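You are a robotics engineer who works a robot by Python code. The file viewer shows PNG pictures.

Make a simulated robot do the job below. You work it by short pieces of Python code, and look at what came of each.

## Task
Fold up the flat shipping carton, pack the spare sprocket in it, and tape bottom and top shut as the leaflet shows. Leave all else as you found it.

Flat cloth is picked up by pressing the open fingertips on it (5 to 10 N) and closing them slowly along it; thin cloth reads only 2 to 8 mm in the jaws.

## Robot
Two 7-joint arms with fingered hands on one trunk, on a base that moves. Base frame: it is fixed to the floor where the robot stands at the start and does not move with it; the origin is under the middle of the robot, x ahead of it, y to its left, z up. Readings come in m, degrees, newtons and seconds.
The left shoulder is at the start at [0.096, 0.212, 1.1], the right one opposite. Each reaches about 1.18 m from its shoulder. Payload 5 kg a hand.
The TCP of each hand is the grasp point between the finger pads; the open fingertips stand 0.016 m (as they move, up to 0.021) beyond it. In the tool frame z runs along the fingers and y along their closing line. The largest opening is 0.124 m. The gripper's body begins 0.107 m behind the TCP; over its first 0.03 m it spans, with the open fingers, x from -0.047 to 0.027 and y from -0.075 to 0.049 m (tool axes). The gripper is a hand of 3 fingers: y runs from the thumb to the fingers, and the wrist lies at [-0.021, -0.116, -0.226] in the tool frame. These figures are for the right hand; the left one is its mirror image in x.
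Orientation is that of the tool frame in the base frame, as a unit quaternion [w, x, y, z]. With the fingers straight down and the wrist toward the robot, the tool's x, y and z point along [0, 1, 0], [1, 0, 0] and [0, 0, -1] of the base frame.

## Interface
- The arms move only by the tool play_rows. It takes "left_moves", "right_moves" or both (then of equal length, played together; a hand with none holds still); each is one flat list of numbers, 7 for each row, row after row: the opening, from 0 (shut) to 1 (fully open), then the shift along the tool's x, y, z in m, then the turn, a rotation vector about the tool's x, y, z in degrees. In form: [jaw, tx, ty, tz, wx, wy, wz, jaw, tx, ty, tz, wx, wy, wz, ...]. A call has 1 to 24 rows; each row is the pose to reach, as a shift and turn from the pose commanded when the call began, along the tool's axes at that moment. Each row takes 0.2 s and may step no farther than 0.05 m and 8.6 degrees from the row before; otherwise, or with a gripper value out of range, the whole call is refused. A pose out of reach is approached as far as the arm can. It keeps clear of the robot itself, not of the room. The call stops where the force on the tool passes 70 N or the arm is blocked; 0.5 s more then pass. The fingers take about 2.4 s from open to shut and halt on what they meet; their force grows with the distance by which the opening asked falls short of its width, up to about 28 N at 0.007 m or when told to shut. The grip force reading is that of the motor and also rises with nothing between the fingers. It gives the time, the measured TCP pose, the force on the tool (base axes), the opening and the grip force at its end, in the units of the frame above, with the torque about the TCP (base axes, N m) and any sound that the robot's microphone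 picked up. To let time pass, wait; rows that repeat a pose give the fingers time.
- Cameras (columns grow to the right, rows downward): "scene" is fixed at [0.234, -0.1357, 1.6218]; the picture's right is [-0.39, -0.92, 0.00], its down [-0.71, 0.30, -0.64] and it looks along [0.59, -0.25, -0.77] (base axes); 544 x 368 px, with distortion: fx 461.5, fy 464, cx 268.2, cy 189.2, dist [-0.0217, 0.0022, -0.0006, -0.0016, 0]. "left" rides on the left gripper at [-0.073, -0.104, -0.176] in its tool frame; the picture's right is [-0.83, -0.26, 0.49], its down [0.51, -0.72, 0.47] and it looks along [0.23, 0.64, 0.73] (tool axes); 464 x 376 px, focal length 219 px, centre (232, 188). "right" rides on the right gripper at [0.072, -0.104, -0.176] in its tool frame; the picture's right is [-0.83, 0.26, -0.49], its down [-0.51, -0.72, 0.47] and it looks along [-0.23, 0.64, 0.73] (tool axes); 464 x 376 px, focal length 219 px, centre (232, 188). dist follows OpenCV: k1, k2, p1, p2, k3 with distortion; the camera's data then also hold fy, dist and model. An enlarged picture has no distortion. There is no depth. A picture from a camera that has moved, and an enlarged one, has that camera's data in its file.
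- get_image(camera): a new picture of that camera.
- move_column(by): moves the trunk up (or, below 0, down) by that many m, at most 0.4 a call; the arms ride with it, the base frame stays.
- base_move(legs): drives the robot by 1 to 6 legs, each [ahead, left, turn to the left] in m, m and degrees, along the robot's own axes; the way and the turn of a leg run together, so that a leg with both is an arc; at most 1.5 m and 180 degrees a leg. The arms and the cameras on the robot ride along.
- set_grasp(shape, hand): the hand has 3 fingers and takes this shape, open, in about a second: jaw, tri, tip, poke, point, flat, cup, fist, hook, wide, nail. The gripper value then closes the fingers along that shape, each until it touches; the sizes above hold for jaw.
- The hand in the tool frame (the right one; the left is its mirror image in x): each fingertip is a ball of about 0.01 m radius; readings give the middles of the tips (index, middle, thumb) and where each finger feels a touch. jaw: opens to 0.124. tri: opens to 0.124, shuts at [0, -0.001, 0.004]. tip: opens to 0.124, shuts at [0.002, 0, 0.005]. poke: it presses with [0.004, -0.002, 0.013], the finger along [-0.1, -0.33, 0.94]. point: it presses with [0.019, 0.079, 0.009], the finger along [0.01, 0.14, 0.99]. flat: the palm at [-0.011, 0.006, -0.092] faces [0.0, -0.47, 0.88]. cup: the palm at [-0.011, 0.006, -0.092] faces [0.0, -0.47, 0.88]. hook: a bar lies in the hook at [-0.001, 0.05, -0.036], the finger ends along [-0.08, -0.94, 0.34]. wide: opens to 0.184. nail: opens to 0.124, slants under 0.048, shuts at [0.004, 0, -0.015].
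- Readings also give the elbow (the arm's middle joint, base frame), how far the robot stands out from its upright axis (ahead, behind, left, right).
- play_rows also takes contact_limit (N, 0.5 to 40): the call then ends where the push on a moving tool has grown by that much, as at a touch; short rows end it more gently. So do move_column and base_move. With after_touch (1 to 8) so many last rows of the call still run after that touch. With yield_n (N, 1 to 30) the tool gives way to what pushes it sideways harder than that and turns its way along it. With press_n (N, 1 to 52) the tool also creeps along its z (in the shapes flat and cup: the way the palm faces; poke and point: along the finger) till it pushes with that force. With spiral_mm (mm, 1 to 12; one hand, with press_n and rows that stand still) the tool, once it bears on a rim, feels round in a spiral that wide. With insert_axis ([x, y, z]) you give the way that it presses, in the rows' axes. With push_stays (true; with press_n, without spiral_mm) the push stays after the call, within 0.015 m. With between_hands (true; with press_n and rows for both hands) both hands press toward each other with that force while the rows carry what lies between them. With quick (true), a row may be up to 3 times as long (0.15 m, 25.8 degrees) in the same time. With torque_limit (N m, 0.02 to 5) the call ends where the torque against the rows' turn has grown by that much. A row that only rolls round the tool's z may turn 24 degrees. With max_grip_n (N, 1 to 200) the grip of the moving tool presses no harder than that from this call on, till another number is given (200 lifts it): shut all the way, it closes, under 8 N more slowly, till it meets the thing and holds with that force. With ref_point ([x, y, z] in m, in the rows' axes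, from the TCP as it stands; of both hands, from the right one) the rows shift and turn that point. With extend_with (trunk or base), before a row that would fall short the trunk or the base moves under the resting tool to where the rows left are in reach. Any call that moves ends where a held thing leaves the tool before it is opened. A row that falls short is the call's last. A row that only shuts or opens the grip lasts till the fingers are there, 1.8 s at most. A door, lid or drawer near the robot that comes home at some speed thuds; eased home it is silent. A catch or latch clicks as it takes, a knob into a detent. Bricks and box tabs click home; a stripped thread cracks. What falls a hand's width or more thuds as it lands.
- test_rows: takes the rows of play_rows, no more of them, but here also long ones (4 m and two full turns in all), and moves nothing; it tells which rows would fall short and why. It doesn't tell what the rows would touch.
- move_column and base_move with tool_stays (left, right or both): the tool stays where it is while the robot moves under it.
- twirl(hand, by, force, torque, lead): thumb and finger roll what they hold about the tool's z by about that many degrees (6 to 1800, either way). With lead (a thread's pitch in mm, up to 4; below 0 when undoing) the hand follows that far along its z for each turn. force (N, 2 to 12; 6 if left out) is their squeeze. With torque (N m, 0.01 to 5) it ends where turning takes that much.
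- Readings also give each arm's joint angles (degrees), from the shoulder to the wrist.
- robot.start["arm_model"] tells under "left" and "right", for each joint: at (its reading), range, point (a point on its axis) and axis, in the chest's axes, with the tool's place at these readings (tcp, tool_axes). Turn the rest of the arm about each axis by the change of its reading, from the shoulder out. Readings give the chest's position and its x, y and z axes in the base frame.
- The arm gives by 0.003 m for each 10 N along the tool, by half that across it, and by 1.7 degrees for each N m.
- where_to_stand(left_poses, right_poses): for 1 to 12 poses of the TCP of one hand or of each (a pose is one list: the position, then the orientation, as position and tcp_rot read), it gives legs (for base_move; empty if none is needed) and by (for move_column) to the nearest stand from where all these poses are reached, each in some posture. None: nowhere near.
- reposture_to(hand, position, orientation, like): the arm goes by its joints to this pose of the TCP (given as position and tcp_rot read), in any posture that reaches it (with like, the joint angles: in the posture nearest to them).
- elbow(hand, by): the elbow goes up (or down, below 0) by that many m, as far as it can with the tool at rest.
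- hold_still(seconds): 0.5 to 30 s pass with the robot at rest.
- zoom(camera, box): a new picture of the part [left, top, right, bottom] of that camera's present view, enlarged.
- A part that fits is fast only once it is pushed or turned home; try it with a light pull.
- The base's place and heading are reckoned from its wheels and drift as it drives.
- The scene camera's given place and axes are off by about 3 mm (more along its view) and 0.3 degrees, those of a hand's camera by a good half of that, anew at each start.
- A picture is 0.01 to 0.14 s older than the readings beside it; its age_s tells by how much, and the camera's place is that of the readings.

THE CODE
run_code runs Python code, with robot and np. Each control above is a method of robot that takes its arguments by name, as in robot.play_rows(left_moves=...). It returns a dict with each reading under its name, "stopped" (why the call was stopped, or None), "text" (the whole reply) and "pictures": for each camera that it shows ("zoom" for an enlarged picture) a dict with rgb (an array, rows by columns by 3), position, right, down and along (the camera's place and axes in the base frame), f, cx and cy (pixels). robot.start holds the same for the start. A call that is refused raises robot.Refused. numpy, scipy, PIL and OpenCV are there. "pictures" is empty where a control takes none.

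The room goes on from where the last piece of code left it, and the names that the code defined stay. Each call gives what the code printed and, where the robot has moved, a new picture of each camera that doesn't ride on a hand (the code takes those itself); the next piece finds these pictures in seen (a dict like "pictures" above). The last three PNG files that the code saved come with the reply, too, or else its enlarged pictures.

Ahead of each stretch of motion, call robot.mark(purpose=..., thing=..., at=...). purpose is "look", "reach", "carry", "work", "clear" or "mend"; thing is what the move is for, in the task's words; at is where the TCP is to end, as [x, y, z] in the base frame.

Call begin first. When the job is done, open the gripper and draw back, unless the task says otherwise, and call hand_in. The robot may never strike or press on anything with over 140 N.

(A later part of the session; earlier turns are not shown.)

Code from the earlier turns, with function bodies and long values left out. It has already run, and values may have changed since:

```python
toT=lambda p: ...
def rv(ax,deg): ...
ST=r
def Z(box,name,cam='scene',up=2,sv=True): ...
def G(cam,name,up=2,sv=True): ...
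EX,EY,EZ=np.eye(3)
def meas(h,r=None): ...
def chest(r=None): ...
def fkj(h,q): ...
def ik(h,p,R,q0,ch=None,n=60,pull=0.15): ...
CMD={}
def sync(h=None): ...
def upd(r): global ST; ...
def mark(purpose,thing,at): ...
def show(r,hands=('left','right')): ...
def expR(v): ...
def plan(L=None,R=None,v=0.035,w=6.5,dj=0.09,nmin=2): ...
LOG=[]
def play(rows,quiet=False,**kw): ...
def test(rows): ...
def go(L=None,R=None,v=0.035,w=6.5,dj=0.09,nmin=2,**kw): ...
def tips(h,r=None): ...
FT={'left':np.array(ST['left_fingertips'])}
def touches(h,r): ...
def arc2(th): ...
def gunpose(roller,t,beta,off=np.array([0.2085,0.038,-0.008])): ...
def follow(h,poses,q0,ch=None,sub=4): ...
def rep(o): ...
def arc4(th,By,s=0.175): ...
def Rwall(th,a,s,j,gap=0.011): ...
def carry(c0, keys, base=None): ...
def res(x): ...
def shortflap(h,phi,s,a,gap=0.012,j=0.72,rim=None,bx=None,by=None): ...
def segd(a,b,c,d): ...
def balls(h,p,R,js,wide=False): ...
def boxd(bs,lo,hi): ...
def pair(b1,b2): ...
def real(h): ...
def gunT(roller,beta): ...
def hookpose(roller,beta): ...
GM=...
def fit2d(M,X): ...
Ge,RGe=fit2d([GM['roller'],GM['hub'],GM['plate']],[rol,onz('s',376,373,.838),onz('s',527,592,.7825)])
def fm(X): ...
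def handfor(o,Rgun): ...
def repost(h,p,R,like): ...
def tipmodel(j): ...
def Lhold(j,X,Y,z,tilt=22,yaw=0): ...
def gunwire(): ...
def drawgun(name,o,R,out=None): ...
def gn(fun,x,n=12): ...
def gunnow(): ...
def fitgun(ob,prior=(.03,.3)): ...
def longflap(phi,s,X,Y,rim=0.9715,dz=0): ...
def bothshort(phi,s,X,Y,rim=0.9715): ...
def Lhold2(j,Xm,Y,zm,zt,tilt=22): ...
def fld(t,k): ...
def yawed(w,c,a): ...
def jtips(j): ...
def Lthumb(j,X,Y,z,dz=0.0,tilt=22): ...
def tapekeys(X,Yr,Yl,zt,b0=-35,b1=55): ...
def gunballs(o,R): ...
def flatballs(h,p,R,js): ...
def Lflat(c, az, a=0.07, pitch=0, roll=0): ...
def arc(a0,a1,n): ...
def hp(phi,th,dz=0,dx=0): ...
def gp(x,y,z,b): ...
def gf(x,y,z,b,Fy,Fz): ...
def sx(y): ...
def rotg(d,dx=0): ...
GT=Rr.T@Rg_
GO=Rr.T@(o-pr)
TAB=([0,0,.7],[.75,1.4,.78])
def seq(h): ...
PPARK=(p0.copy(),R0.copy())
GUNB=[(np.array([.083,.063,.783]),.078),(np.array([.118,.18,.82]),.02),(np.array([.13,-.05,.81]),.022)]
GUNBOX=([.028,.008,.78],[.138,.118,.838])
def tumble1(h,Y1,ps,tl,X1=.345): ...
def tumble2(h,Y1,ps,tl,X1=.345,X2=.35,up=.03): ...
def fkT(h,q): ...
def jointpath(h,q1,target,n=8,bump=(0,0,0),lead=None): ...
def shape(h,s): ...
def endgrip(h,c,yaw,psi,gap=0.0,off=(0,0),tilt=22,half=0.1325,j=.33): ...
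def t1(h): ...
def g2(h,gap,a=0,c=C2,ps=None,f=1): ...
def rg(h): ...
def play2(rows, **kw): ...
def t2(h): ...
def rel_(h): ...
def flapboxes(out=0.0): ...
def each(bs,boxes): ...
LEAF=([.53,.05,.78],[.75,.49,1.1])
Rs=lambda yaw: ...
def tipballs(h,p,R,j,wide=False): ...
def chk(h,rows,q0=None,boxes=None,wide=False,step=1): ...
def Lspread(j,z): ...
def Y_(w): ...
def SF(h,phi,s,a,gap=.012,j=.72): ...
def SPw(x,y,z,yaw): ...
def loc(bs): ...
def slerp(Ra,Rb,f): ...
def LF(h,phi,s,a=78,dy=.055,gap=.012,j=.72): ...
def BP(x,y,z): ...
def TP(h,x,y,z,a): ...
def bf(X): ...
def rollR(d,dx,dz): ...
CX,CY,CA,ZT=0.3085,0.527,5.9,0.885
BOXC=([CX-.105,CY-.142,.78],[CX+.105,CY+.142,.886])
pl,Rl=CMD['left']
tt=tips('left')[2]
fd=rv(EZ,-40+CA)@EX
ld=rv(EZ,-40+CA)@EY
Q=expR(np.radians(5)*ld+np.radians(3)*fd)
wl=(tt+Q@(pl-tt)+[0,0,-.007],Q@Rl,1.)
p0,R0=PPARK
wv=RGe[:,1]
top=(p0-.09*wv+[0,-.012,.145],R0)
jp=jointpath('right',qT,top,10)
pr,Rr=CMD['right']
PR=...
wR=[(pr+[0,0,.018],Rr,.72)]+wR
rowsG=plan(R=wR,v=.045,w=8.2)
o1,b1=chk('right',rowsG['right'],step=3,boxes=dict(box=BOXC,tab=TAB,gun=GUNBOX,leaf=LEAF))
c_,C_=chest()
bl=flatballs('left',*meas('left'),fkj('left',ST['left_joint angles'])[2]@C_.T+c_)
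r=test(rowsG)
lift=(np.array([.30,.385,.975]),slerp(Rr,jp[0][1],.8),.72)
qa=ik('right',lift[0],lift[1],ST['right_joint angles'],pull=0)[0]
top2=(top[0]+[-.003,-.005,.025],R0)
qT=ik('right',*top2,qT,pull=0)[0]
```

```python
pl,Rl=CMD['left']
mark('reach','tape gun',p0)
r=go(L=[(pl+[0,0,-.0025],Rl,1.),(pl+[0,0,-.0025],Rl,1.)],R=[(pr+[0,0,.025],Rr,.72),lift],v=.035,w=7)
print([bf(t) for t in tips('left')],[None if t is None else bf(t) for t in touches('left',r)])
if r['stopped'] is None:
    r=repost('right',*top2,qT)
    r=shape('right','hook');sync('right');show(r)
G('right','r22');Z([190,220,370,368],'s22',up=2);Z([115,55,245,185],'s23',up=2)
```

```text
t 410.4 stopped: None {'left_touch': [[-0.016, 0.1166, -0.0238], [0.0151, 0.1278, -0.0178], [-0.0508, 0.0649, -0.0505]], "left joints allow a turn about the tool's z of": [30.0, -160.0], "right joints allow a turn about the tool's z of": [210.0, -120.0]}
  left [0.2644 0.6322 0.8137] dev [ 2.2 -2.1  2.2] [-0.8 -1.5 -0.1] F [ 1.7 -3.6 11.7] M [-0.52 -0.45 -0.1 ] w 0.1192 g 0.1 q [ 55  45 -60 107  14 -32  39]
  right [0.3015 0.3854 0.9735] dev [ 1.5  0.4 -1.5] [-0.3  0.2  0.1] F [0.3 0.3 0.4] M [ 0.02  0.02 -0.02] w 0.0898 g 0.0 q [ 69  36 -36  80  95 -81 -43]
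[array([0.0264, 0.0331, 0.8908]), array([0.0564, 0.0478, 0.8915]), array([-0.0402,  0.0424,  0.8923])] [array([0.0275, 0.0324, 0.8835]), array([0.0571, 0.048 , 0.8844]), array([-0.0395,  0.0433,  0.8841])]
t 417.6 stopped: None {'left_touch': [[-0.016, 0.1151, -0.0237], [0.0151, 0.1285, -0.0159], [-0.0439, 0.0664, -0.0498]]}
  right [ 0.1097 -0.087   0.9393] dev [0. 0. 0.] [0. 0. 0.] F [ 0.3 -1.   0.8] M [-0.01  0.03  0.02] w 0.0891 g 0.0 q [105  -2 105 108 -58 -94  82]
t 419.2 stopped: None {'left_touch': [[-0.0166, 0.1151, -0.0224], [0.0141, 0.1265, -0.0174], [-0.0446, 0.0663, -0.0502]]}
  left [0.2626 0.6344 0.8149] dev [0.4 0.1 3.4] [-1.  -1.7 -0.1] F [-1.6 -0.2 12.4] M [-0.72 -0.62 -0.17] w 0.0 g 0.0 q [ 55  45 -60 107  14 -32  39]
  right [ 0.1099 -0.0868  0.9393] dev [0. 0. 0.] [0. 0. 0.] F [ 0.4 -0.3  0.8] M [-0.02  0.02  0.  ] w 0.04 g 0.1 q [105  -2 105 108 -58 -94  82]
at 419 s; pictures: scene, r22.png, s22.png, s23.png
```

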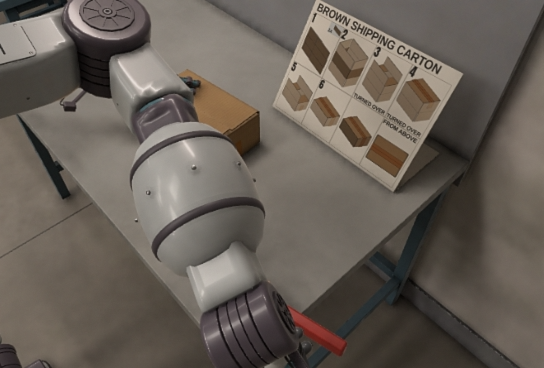

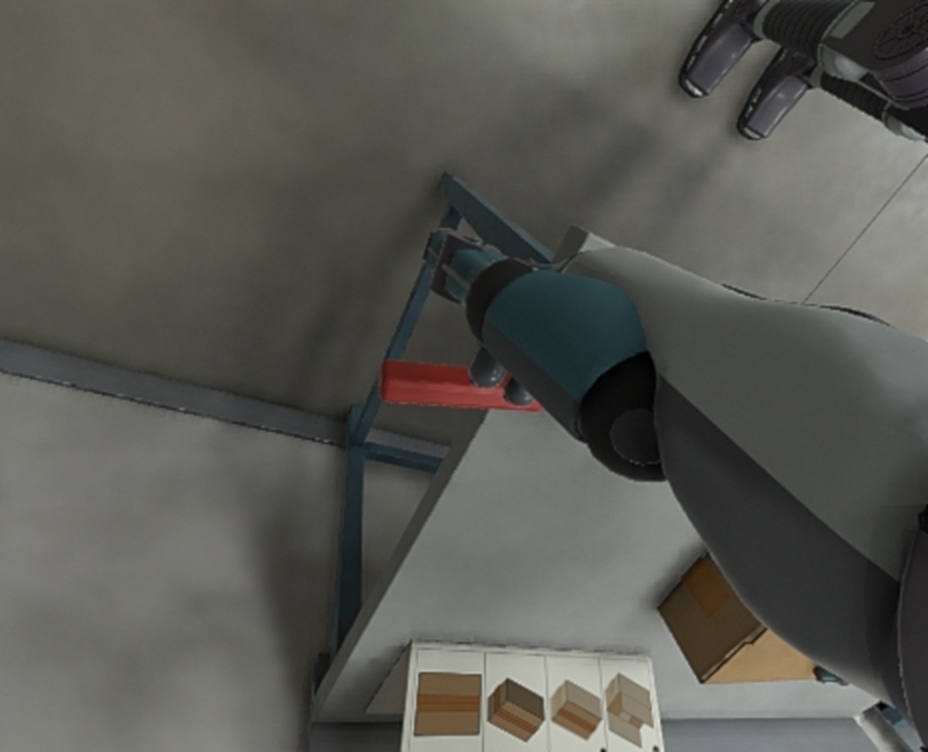

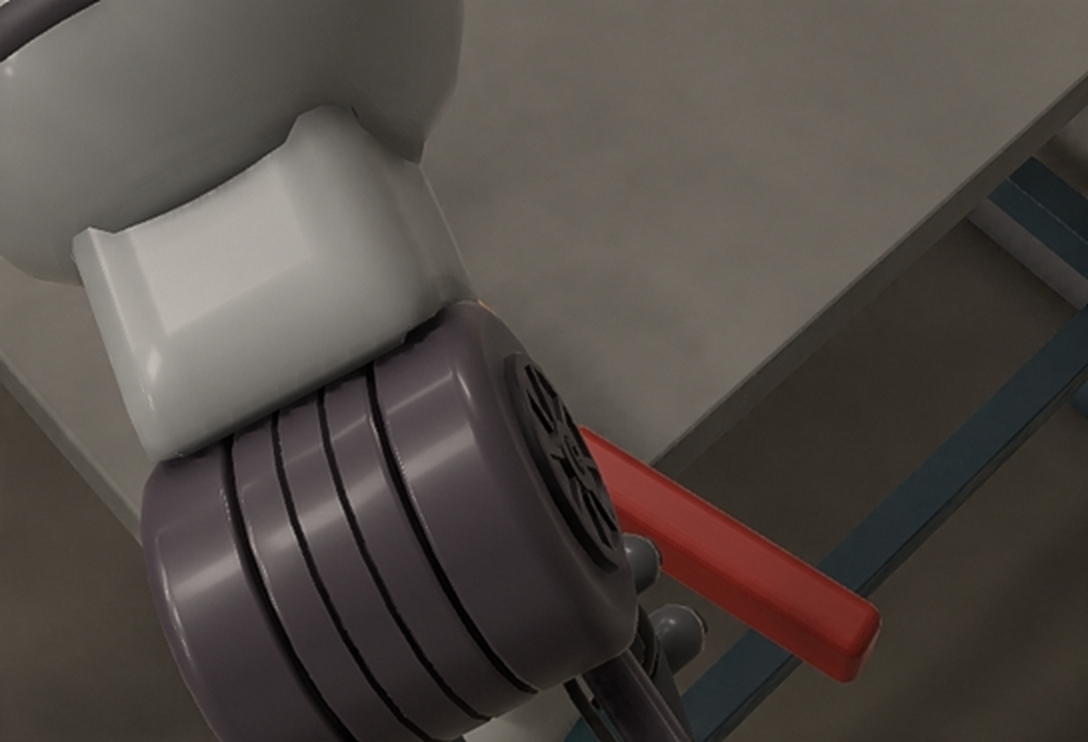

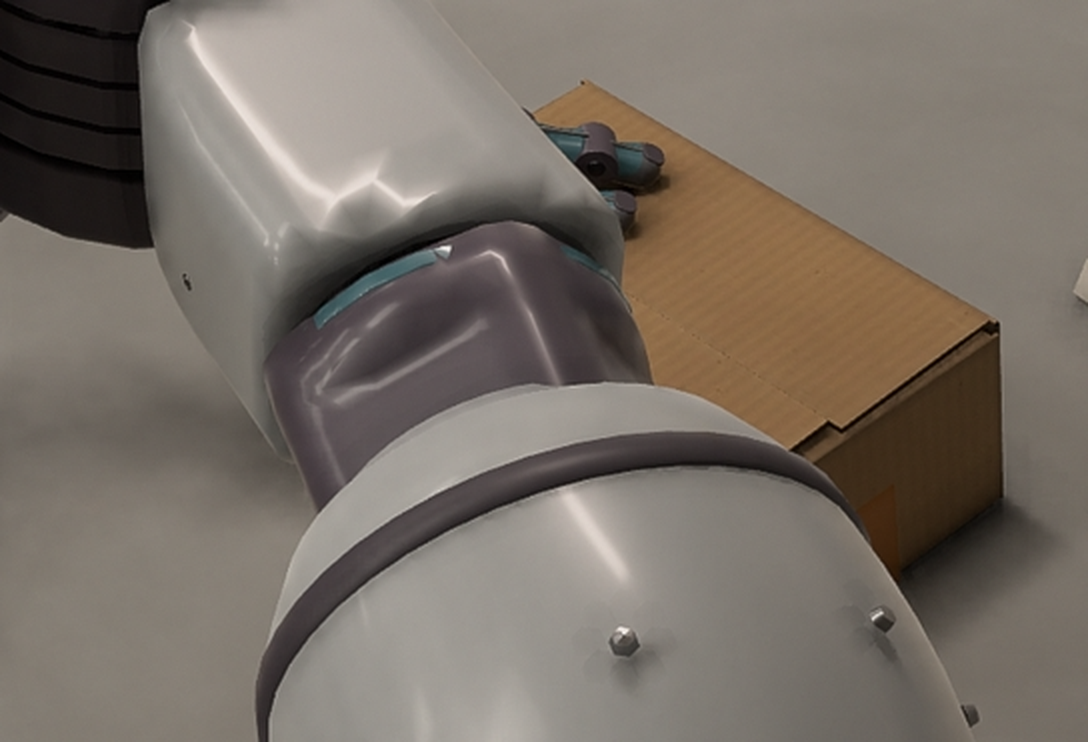

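```python
print(LOG[-1][-900:]);print(toT(ST['right_elbow']))
def swivel(h,p,R,q0,n=14,step=12):
    c,C=chest();out=[]
    for sgn in(1,-1):
        q=np.array(q0,float);prev=None;o=[]
        for k in range(n):
            J=fkj(h,q)[3];v=np.linalg.svd(J)[2][-1]
            v=v*(sgn*np.sign(v[2]) if prev is None else np.sign(v@prev));prev=v
            q,e,m,js=ik(h,p,R,q+step*v/np.abs(v).max(),pull=0,n=15);o.append((q,e,m,js))
            if e>.003: break
        out.append(o)
    return out
for o in swivel('right',*meas('right'),ST['right_joint angles'],n=12): rep(o);print()
print('at grasp');q,e,m,js=ik('right',p0,R0,ST['right_joint angles'],pull=0);print(q.round(0),e,m,js[3])
for o in swivel('right',p0,R0,q,n=12): rep(o);print()
```

```text
0.0711, -0.0584]]
left_touch: [[-0.0166, 0.1151, -0.0224], [0.0141, 0.1265, -0.0174], [-0.0446, 0.0663, -0.0502]]
left_joint angles: [54.6, 45.2, -60.2, 107.0, 14.2, -31.8, 39.3]
left_elbow: [1.4949, 0.3354, 1.0142]
right_position: [0.4769, -0.3317, 0.9393]
right_tcp_rot: [0.137, -0.017, 0.855, -0.5]
right_wrist_force: [-0.1, -0.5, 0.8]
right_moment: [0.01, 0.03, 0.0]
right_width: 0.04
right_gripper_force: 0.1
right_shape: hook
right_fingertips: [[0.0119, 0.0436, -0.0182], [-0.0138, 0.051, -0.0099], [0.0624, 0.0603, -0.0533]]
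right_joint angles: [105.1, -2.1, 104.7, 107.7, -57.5, -93.7, 82.1]
right_elbow: [0.8605, -0.1526, 1.2479]
trunk travel left (down, up): [-0.493, 0.071]
robot x, y, heading: [0.9087, 0.4239, -71.6]
stands out: [0.83, 0.26, 0.622, 0.762]
chest position: [0.9178, 0.3913, 1.3107]
chest axes: [[0.2958, -0.8879, -0.3524], [0.9488, 0.316, 0.0], [0.1114, -0.3343, 0.9359]]
[0.0699 0.3346 1.2479]
     [117.   2. 115. 108. -66. -82.  76.] err 0.000 m 25 elb [0.07 0.3  1.34] wr [-0.04 -0.09  1.15]
     [128.   8. 124. 108. -74. -69.  71.] err 0.000 m 23 elb [0.04 0.25 1.42] wr [-0.04 -0.09  1.15]
     [137.  15. 132. 108. -81. -57.  68.] err 0.000 m 15 elb [0.01 0.2  1.48] wr [-0.04 -0.09  1.15]
     [146.  23. 138. 108. -87. -45.  66.] err 0.000 m 9 elb [-0.05  0.14  1.53] wr [-0.04 -0.09  1.15]
     [153.  32. 143. 108. -96. -33.  67.] err 0.000 m 3 elb [-0.1   0.08  1.55] wr [-0.04 -0.09  1.15]
     [ 160.   40.  147.  108. -106.  -23.   71.] err 0.000 m 0 elb [-0.16  0.03  1.56] wr [-0.04 -0.09  1.15]
     [ 165.   45.  147.  108. -117.  -17.   78.] err 0.034 m 0 elb [-0.2   0.    1.55] wr [-0.05 -0.1   1.15]

     [  93.   -4.   94.  108.  -48. -104.   90.] err 0.000 m 11 elb [0.05 0.35 1.16] wr [-0.04 -0.09  1.15]
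     [  82.   -4.   84.  108.  -36. -112.  100.] err 0.000 m 2 elb [0.01 0.35 1.07] wr [-0.04 -0.09  1.15]
     [  74.   -3.   77.  108.  -28. -115.  107.] err 0.015 m 0 elb [-0.02  0.34  1.03] wr [-0.04 -0.09  1.15]

at grasp
[ 96.  -4. 114.  90. -48. -78.  90.] 0.0 19.29573870459486 [0.0505 0.3478 1.1659]
     [105.   2. 125.  90. -56. -69.  83.] err 0.000 m 21 elb [0.06 0.31 1.24] wr [ 0.06 -0.05  0.98]
     [114.   9. 137.  90. -65. -58.  76.] err 0.000 m 10 elb [0.06 0.25 1.3 ] wr [ 0.06 -0.05  0.98]
     [120.  18. 147.  90. -72. -47.  70.] err 0.001 m 0 elb [0.04 0.19 1.35] wr [ 0.06 -0.05  0.98]
     [121.  18. 147.  90. -72. -47.  70.] err 0.006 m 0 elb [0.04 0.18 1.35] wr [ 0.06 -0.06  0.98]

     [ 86.  -7. 102.  90. -38. -85.  98.] err 0.000 m 16 elb [0.02 0.37 1.1 ] wr [ 0.06 -0.05  0.98]
     [ 76.  -8.  90.  90. -29. -91. 107.] err 0.000 m 15 elb [-0.01  0.38  1.03] wr [ 0.06 -0.05  0.98]
     [ 66.  -7.  78.  90. -18. -95. 117.] err 0.000 m 16 elb [-0.06  0.37  0.97] wr [ 0.06 -0.05  0.98]
     [ 57.  -4.  66.  90.  -7. -98. 127.] err 0.000 m 17 elb [-0.12  0.35  0.92] wr [ 0.06 -0.05  0.98]
     [ 48.   2.  55.  90.   5. -98. 139.] err 0.000 m 16 elb [-0.18  0.31  0.89] wr [ 0.06 -0.05  0.98]
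     [ 40.   8.  44.  90.  17. -96. 150.] err 0.000 m 19 elb [-0.23  0.26  0.87] wr [ 0.06 -0.05  0.98]
     [ 33.  17.  34.  90.  29. -91. 161.] err 0.000 m 11 elb [-0.29  0.2   0.87] wr [ 0.06 -0.05  0.98]
     [ 26.  27.  23.  90.  40. -84. 171.] err 0.000 m 0 elb [-0.34  0.13  0.89] wr [ 0.06 -0.05  0.98]
     [ 26.  29.  22.  90.  42. -83. 172.] err 0.005 m 0 elb [-0.35  0.11  0.9 ] wr [ 0.06 -0.05  0.98]
at 419 s; pictures: none, as the robot has not moved
```

```python
oP=p0+R0@GO;RP=R0@GT;print(oP,RP.round(3))
oN=np.array([.1175,.1795,.8095]);drawgun('s22',oN,RGe,'a1');drawgun('r22',oN,RGe,'a2');drawgun('s12',oN,RGe,'a3')
print('hand-held estimate of handle end',oP+RP@GM['end'],'root',oP+RP@GM['root'],' table estimate',oN+RGe@GM['end'],oN+RGe@GM['root'])
```

```text
[0.1202 0.1779 0.8177] [[-0.195  0.981 -0.014]
 [ 0.98   0.195  0.043]
 [ 0.045 -0.005 -0.999]]
hand-held estimate of handle end [ 0.1449 -0.1161  0.8041] root [0.1194 0.009  0.8099]  table estimate [ 0.1413 -0.1149  0.809 ] [0.1162 0.0105 0.809 ]
at 419 s; pictures: a1.png, a2.png, a3.png
```

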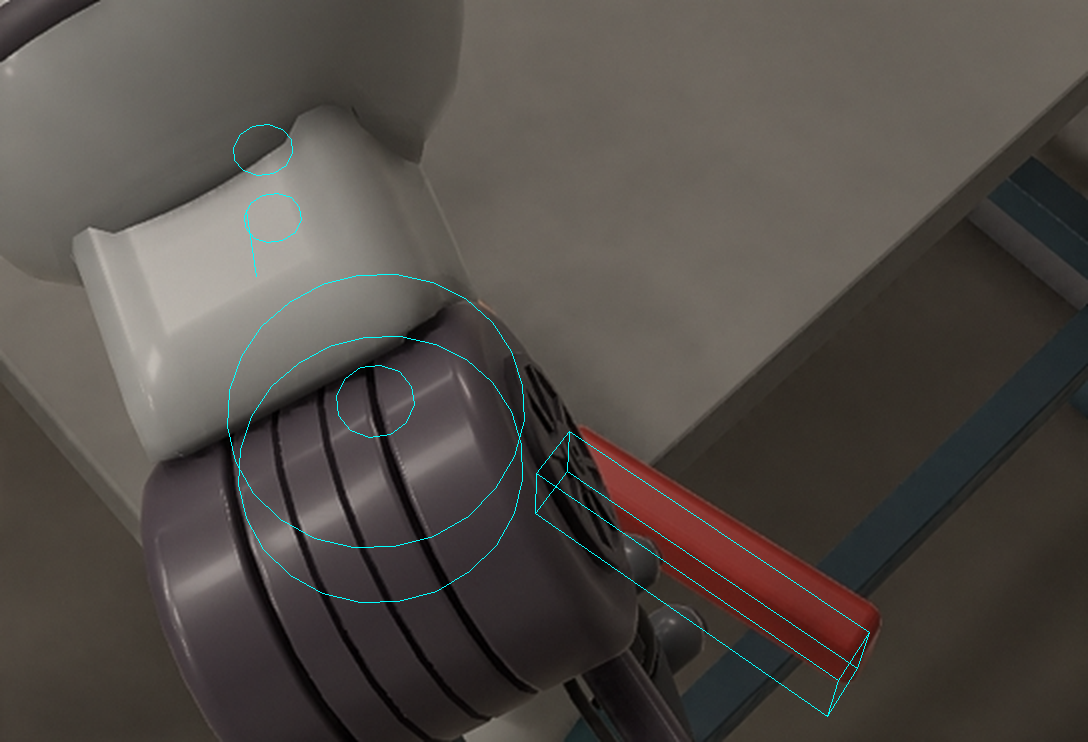

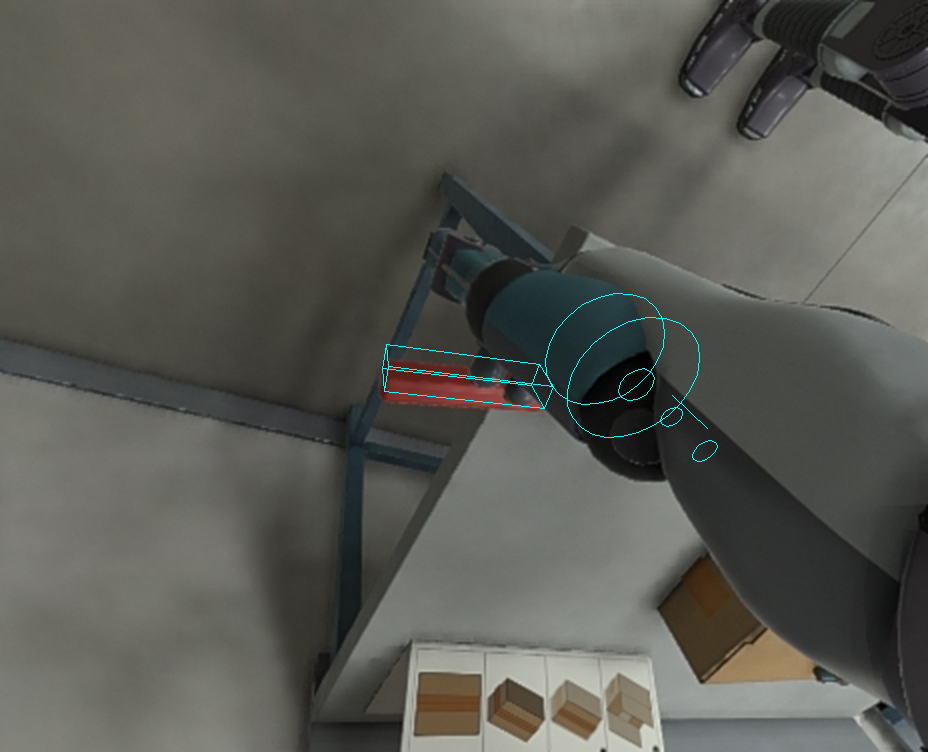

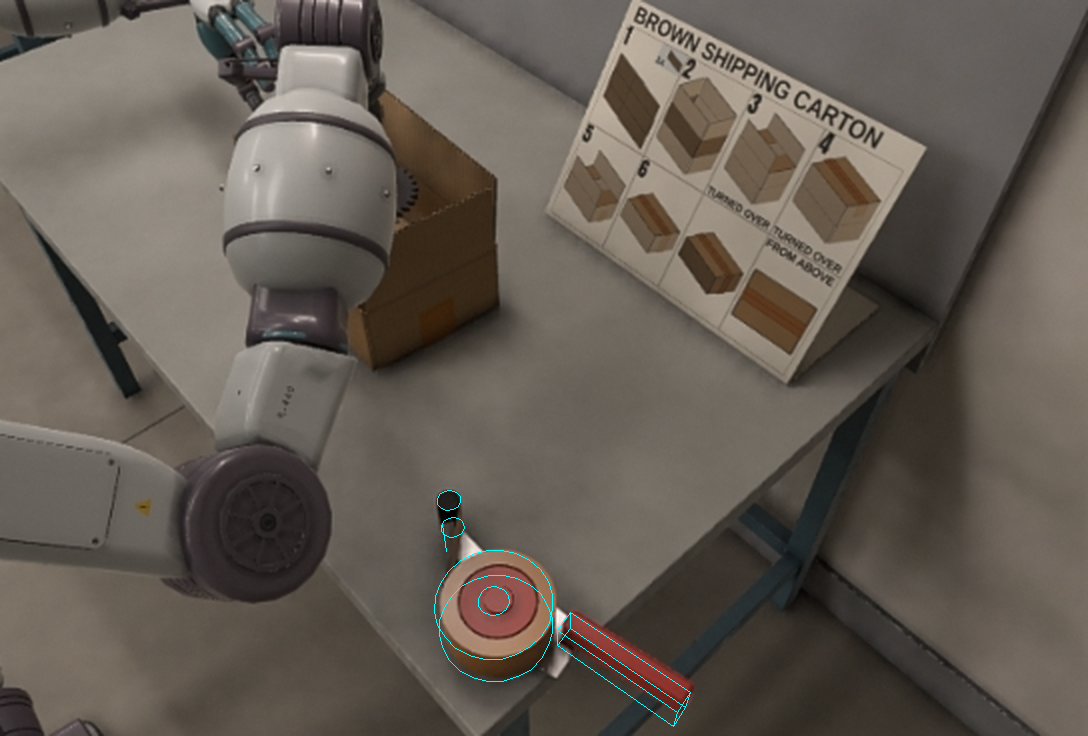

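```python
ws=[(p0-.092*wv+[0,-.01,.06],R0,1.),(p0-.077*wv+[0,-.003,.006],R0,1.),(p0-.035*wv+[0,0,0],R0,1.),(p0-.006*wv+[0,0,.001],R0,1.)]
rows=plan(R=ws,v=.025);r=test(rows)
mark('reach','tape gun',p0)
r=play(rows);print(touches('right',r),toT(ST['right_elbow']),tips('right').round(4))
G('right','r23');Z([210,240,370,368],'s24',up=2)
```

```text
test 12 rows: every row is in reach
right fingertips at the last pose, as now bent (base frame): [[0.525, -0.365, 0.74], [0.553, -0.364, 0.735], [0.47, -0.336, 0.731]]
t 422.9 stopped: None {'left_touch': [[-0.0164, 0.1167, -0.0247], [0.0151, 0.1283, -0.0166], [-0.0466, 0.0656, -0.05]], "right joints allow a turn about the tool's z of": [120.0, -140.0]}
  right [ 0.1931 -0.0533  0.7718] dev [-2.4  0.7  0.8] [0.3 0.3 0.4] F [-0.1 -1.   0.3] M [-0.01  0.01  0.  ] w 0.0399 g 0.1 q [101  -1 120  91 -53 -74  84]
[] [0.0616 0.3233 1.2068] [[ 0.1551 -0.0525  0.742 ]
 [ 0.1629 -0.0272  0.7406]
 [ 0.1116 -0.0955  0.7314]]
at 423 s; pictures: scene, r23.png, s24.png
```

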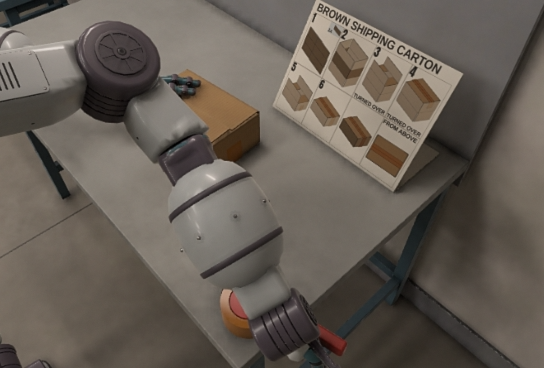

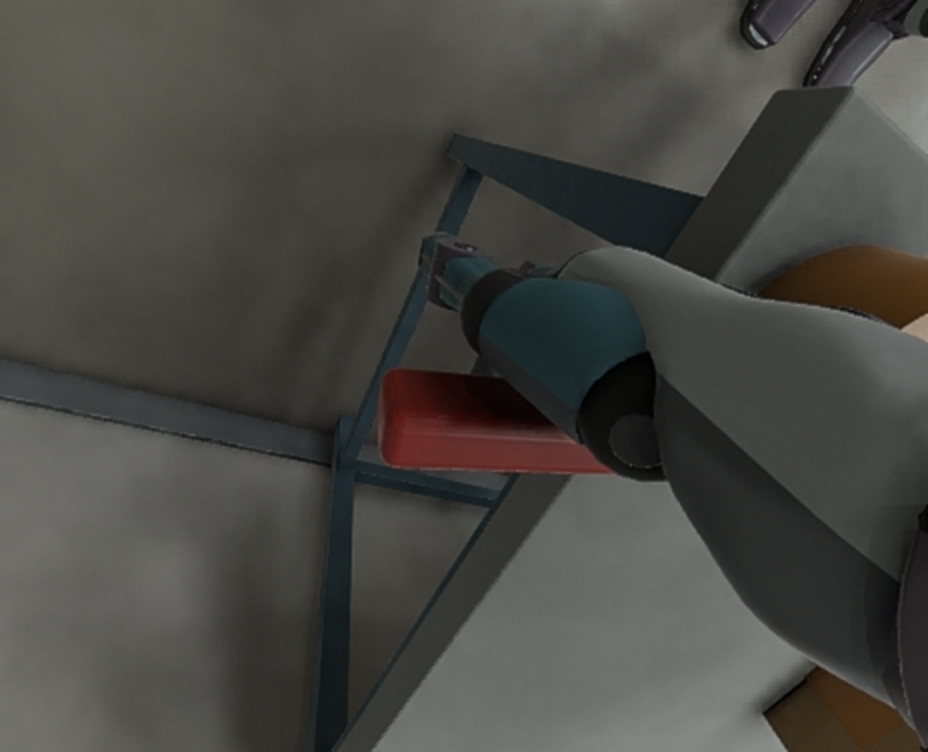

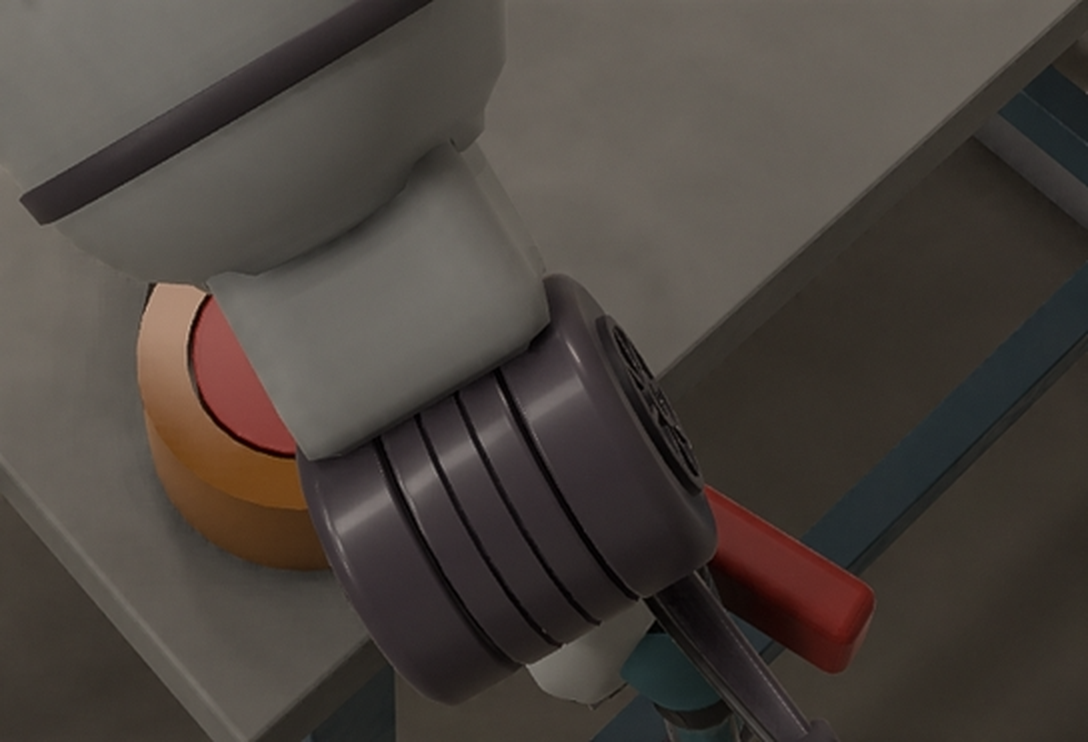

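```python
sync('right')
r=go(R=[(p0+0.003*wv+[0,0,.001],R0,1.)],v=.003,contact_limit=1.5);print(touches('right',r))
r=play({'right':[(CMD['right'][0],CMD['right'][1],0.0)]*3});print(r['right_fingertips'],r.get('right_touch'))
for i in range(len(LOG)-1,0,-1):
    if fld(LOG[i],'right_shape')=='hook' and float(fld(LOG[i],'time'))<320 and fld(LOG[i],'right_touch'): print(fld(LOG[i],'time'),fld(LOG[i],'right_fingertips'),fld(LOG[i],'right_touch'),fld(LOG[i],'right_width'));break
G('right','r23');Z([210,240,370,368],'s24',up=2)
```

```text
t 424.5 stopped: None {'left_touch': [[-0.0166, 0.1159, -0.0236], [0.0149, 0.1271, -0.0172], [-0.0445, 0.0667, -0.0499]], "right joints allow a turn about the tool's z of": [110.0, -140.0]}
  right [ 0.2047 -0.0521  0.7718] dev [0.3 0.2 0.8] [0.3 0.2 0. ] F [-1.  -0.4 -0.8] M [ 0.03 -0.    0.04] w 0.0399 g 0.1 q [101  -1 120  89 -53 -73  86]
[]
t 427.2 stopped: None {'left_mean force': [-0.55, 0.65, 11.81], 'left_touch': [[-0.0158, 0.117, -0.0238], [0.0151, 0.1279, -0.0156], [-0.0449, 0.0659, -0.0496]], 'right_mean force': [-0.34, 0.32, 0.34], 'right_touch': [[0.0133, -0.0056, -0.0605], [-0.0123, 0.0059, -0.0658], [0.0195, -0.018, -0.0903]], "right joints allow a turn about the tool's z of": [110.0, -140.0]}
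  right [ 0.2057 -0.0543  0.7684] dev [ 1.3 -2.  -2.6] [ 0.1 -0.1  0.2] F [ 0.2 -0.3  0. ] M [ 0.04 -0.14  0.04] w 0.0047 g 19.6 q [101  -1 120  89 -53 -73  86]
[[0.0109, 0.0044, -0.0561], [-0.0147, 0.0041, -0.0604], [0.0623, 0.0595, -0.0514]] [[0.0133, -0.0056, -0.0605], [-0.0123, 0.0059, -0.0658], [0.0195, -0.018, -0.0903]]
303.8 [[0.0101, -0.0082, -0.0577], [-0.0133, -0.006, -0.0675], [0.0624, 0.059, -0.0518]] [[0.0122, -0.0064, -0.0629], [-0.0113, -0.0041, -0.0736], [0.0276, -0.0075, -0.0826]] 0.0017
at 427 s; pictures: scene, r23.png, s24.png
```

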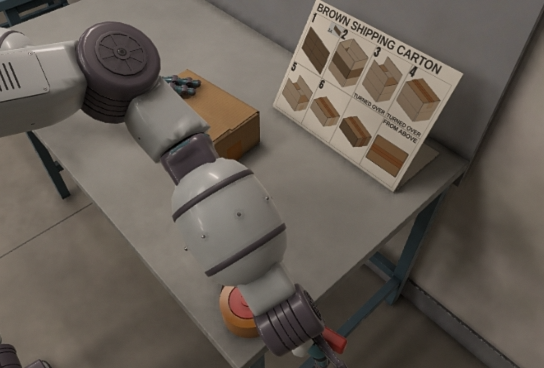

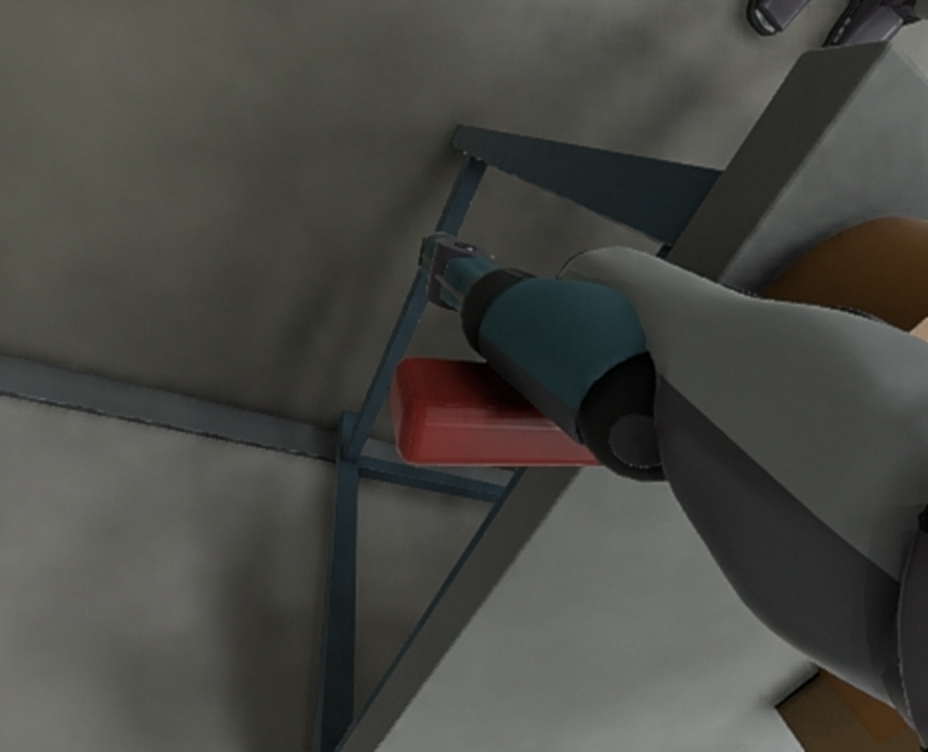

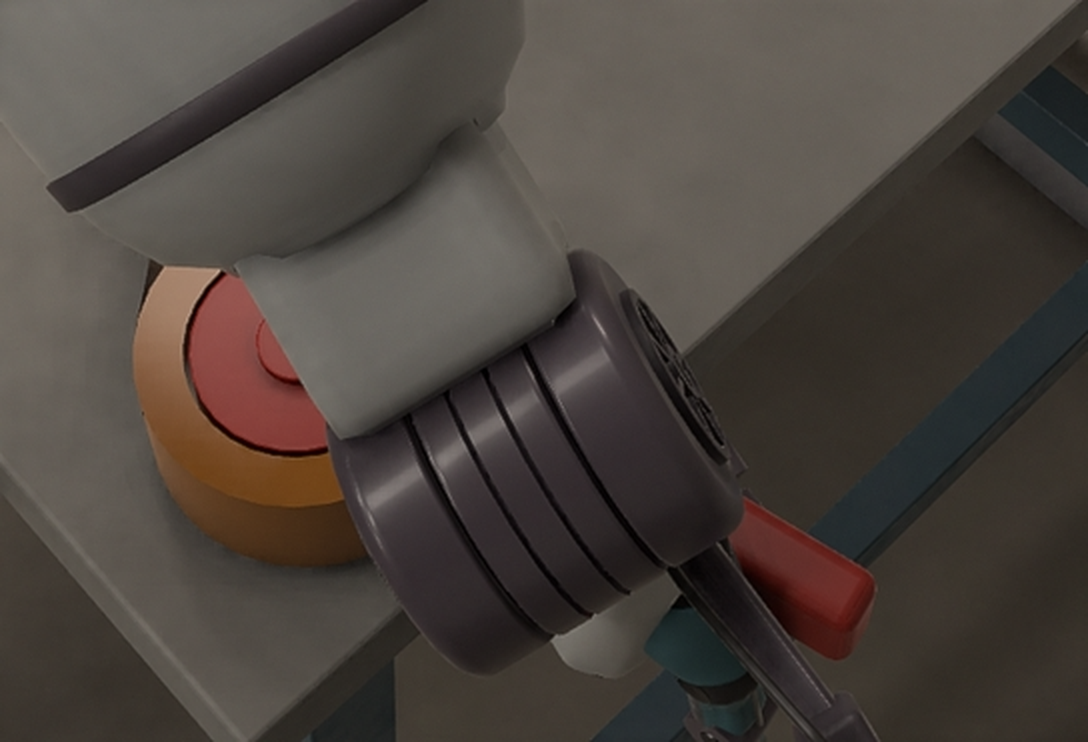

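```python
k=0;last=None
for t in LOG:
    if fld(t,'right_shape')=='hook' and fld(t,'right_touch'):
        v=np.array(eval(fld(t,'right_fingertips')))[:2,1:]
        if last is None or np.abs(v-last).max()>.0025: print(fld(t,'time'),fld(t,'right_fingertips'),fld(t,'right_touch'),fld(t,'right_width'),fld(t,'right_gripper_force'));last=v
mark('carry','tape gun',CMD['right'][0]+[0,0,.04])
r=go(R=[(CMD['right'][0]+[0,0,.04],)],v=.012);print(r['right_fingertips'],r.get('right_touch'))
G('right','r24');Z([190,220,370,368],'s25',up=2);o,Rg_=gunnow();drawgun('s25',o,Rg_,'a1');drawgun('r24',o,Rg_,'a2')
```

```text
128.6 [[0.0112, 0.0424, -0.0202], [-0.0149, 0.0455, -0.0108], [0.0622, 0.0586, -0.0517]] [-, -, [0.0342, -0.0024, -0.0754]] 0.0397 0.1
130.3 [[0.0115, 0.0141, -0.0398], [-0.0135, 0.0038, -0.0554], [0.0622, 0.0586, -0.0517]] [[0.0129, 0.0152, -0.0473], [-0.011, 0.0077, -0.0621], [0.0293, -0.0049, -0.0777]] 0.0128 27.7
132.2 [[0.0098, 0.0022, -0.0487], [-0.0153, -0.001, -0.0615], [0.0622, 0.0588, -0.0517]] [[0.0138, 0.0058, -0.0551], [-0.0117, 0.0021, -0.0687], [0.025, -0.0142, -0.0863]] 0.0052 28.5
137.7 [[0.0098, -0.0041, -0.054], [-0.0158, -0.0041, -0.0662], [0.0639, 0.0589, -0.0519]] [[0.0132, -0.0009, -0.0597], [-0.0124, -0.0009, -0.0715], [0.0262, -0.0107, -0.0845]] 0.0031 27.9
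258.1 [[0.0103, -0.0064, -0.0565], [-0.015, -0.0056, -0.0676], [0.0629, 0.0586, -0.0518]] [[0.0122, -0.0045, -0.0625], [-0.0121, -0.0026, -0.0715], [0.0266, -0.0082, -0.0834]] 0.0025 27.6
427.2 [[0.0109, 0.0044, -0.0561], [-0.0147, 0.0041, -0.0604], [0.0623, 0.0595, -0.0514]] [[0.0133, -0.0056, -0.0605], [-0.0123, 0.0059, -0.0658], [0.0195, -0.018, -0.0903]] 0.0047 19.6
t 428.8 stopped: None {'left_touch': [[-0.0167, 0.1158, -0.024], [0.0153, 0.1273, -0.017], [-0.0448, 0.0658, -0.0495]], 'right_touch': [[0.0095, -0.0082, -0.0639], [-0.0121, 0.0049, -0.0678], [0.0204, -0.0173, -0.0903]], "right joints allow a turn about the tool's z of": [120.0, -150.0]}
  right [ 0.2054 -0.0521  0.8112] dev [1.  0.1 0.2] [-0.1 -0.1 -0.1] F [-0.3  0.1 -3.3] M [-0.23 -0.35  0.05] w 0.0023 g 28.5 q [105  -2 120  93 -56 -73  86]
[[0.011, 0.0015, -0.0591], [-0.0144, 0.002, -0.0615], [0.0623, 0.0595, -0.0514]] [[0.0095, -0.0082, -0.0639], [-0.0121, 0.0049, -0.0678], [0.0204, -0.0173, -0.0903]]
at 429 s; pictures: scene, s25.png, a1.png, a2.png
```

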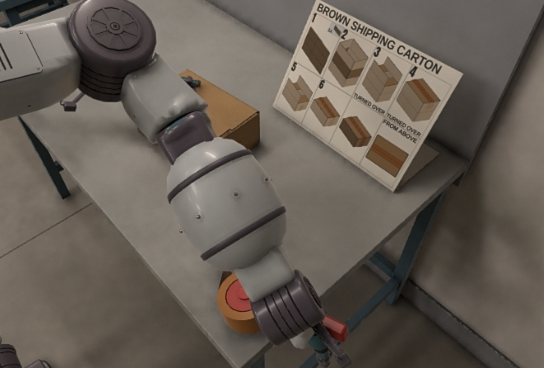

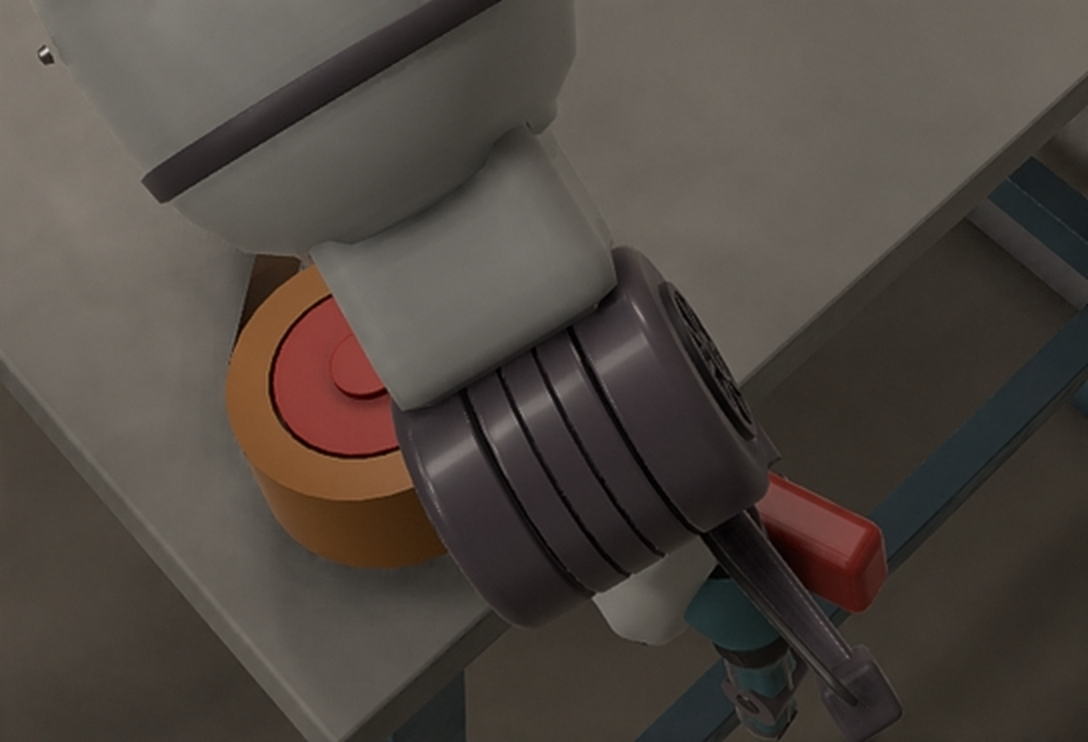

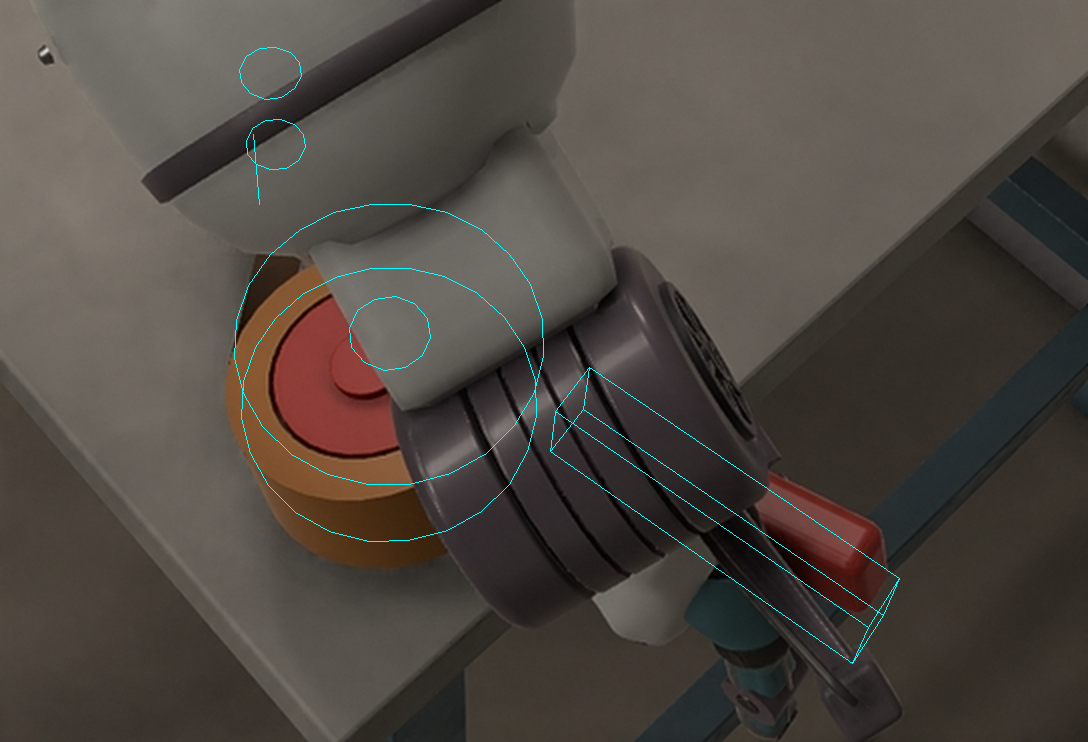

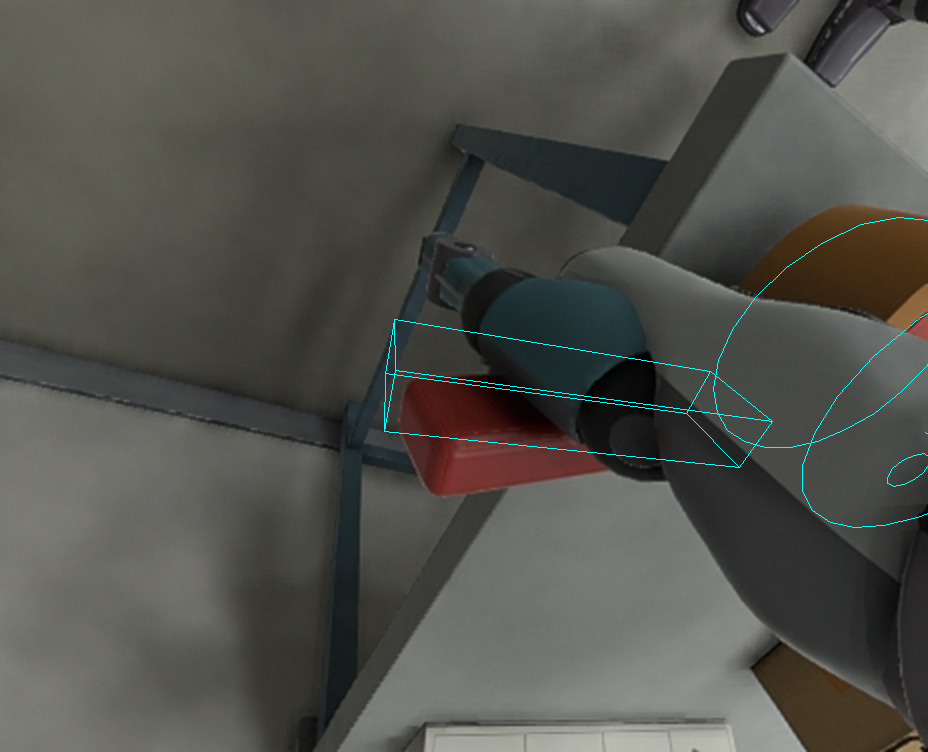

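```python
for o in swivel('right',*meas('right'),ST['right_joint angles'],n=9)[1:]: rep(o)
mark('carry','tape gun',CMD['right'][0])
r=upd(robot.elbow(hand='right',by=-0.33));LOG.append(r['text']);show(r);print(toT(ST['right_elbow']),r['right_fingertips'])
G('right','r24');Z([190,220,370,368],'s25',up=2)
```

```text
[ 95.  -6. 108.  93. -47. -83.  93.] err 0.000 m 16 elb [0.05 0.37 1.17] wr [ 0.06 -0.05  1.02]
     [ 85.  -8.  96.  93. -37. -90. 102.] err 0.000 m 14 elb [0.02 0.38 1.09] wr [ 0.06 -0.05  1.02]
     [ 75.  -8.  84.  93. -27. -96. 111.] err 0.000 m 14 elb [-0.02  0.38  1.03] wr [ 0.06 -0.05  1.02]
     [  65.   -6.   72.   93.  -16. -100.  121.] err 0.000 m 14 elb [-0.07  0.37  0.97] wr [ 0.06 -0.05  1.02]
     [  55.   -2.   61.   93.   -4. -102.  132.] err 0.000 m 12 elb [-0.12  0.34  0.92] wr [ 0.06 -0.05  1.02]
     [  47.    4.   50.   93.    8. -102.  144.] err 0.000 m 13 elb [-0.18  0.29  0.89] wr [ 0.06 -0.05  1.02]
     [ 39.  11.  41.  93.  20. -99. 155.] err 0.000 m 15 elb [-0.24  0.24  0.87] wr [ 0.06 -0.05  1.02]
     [ 32.  20.  31.  93.  31. -94. 165.] err 0.000 m 6 elb [-0.29  0.17  0.88] wr [ 0.06 -0.05  1.02]
     [ 28.  27.  25.  93.  39. -89. 172.] err 0.001 m 0 elb [-0.32  0.13  0.89] wr [ 0.06 -0.05  1.02]
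t 432.2 stopped: None {'left_touch': [[-0.0167, 0.1151, -0.0234], [0.0139, 0.1267, -0.0173], [-0.0444, 0.0664, -0.05]], 'right_touch': [[0.0094, -0.0105, -0.0649], [-0.0119, 0.0021, -0.0694], [0.0185, -0.0207, -0.0931]]}
  left [0.2645 0.633  0.8146] dev [ 2.3 -1.3  3.1] [-1.2 -1.5  0. ] F [ 0.3  0.2 12.3] M [-0.72 -0.56 -0.1 ] w 0.1189 g 0.1 q [ 54  45 -60 107  14 -32  40]
  right [ 0.2048 -0.0527  0.81  ] dev [ 0.4 -0.4 -1. ] [ 0.3  0.1 -0.2] F [ 0.2 -0.3 -1.2] M [ 0.09 -0.28 -0.07] w 0.0017 g 27.5 q [ 68  -7  76  93 -20 -99 118]
[-0.0513  0.3727  0.9853] [[0.0106, -0.0005, -0.0595], [-0.0157, 0.0004, -0.0644], [0.0623, 0.0595, -0.0514]]
at 432 s; pictures: scene, r24.png, s25.png
```

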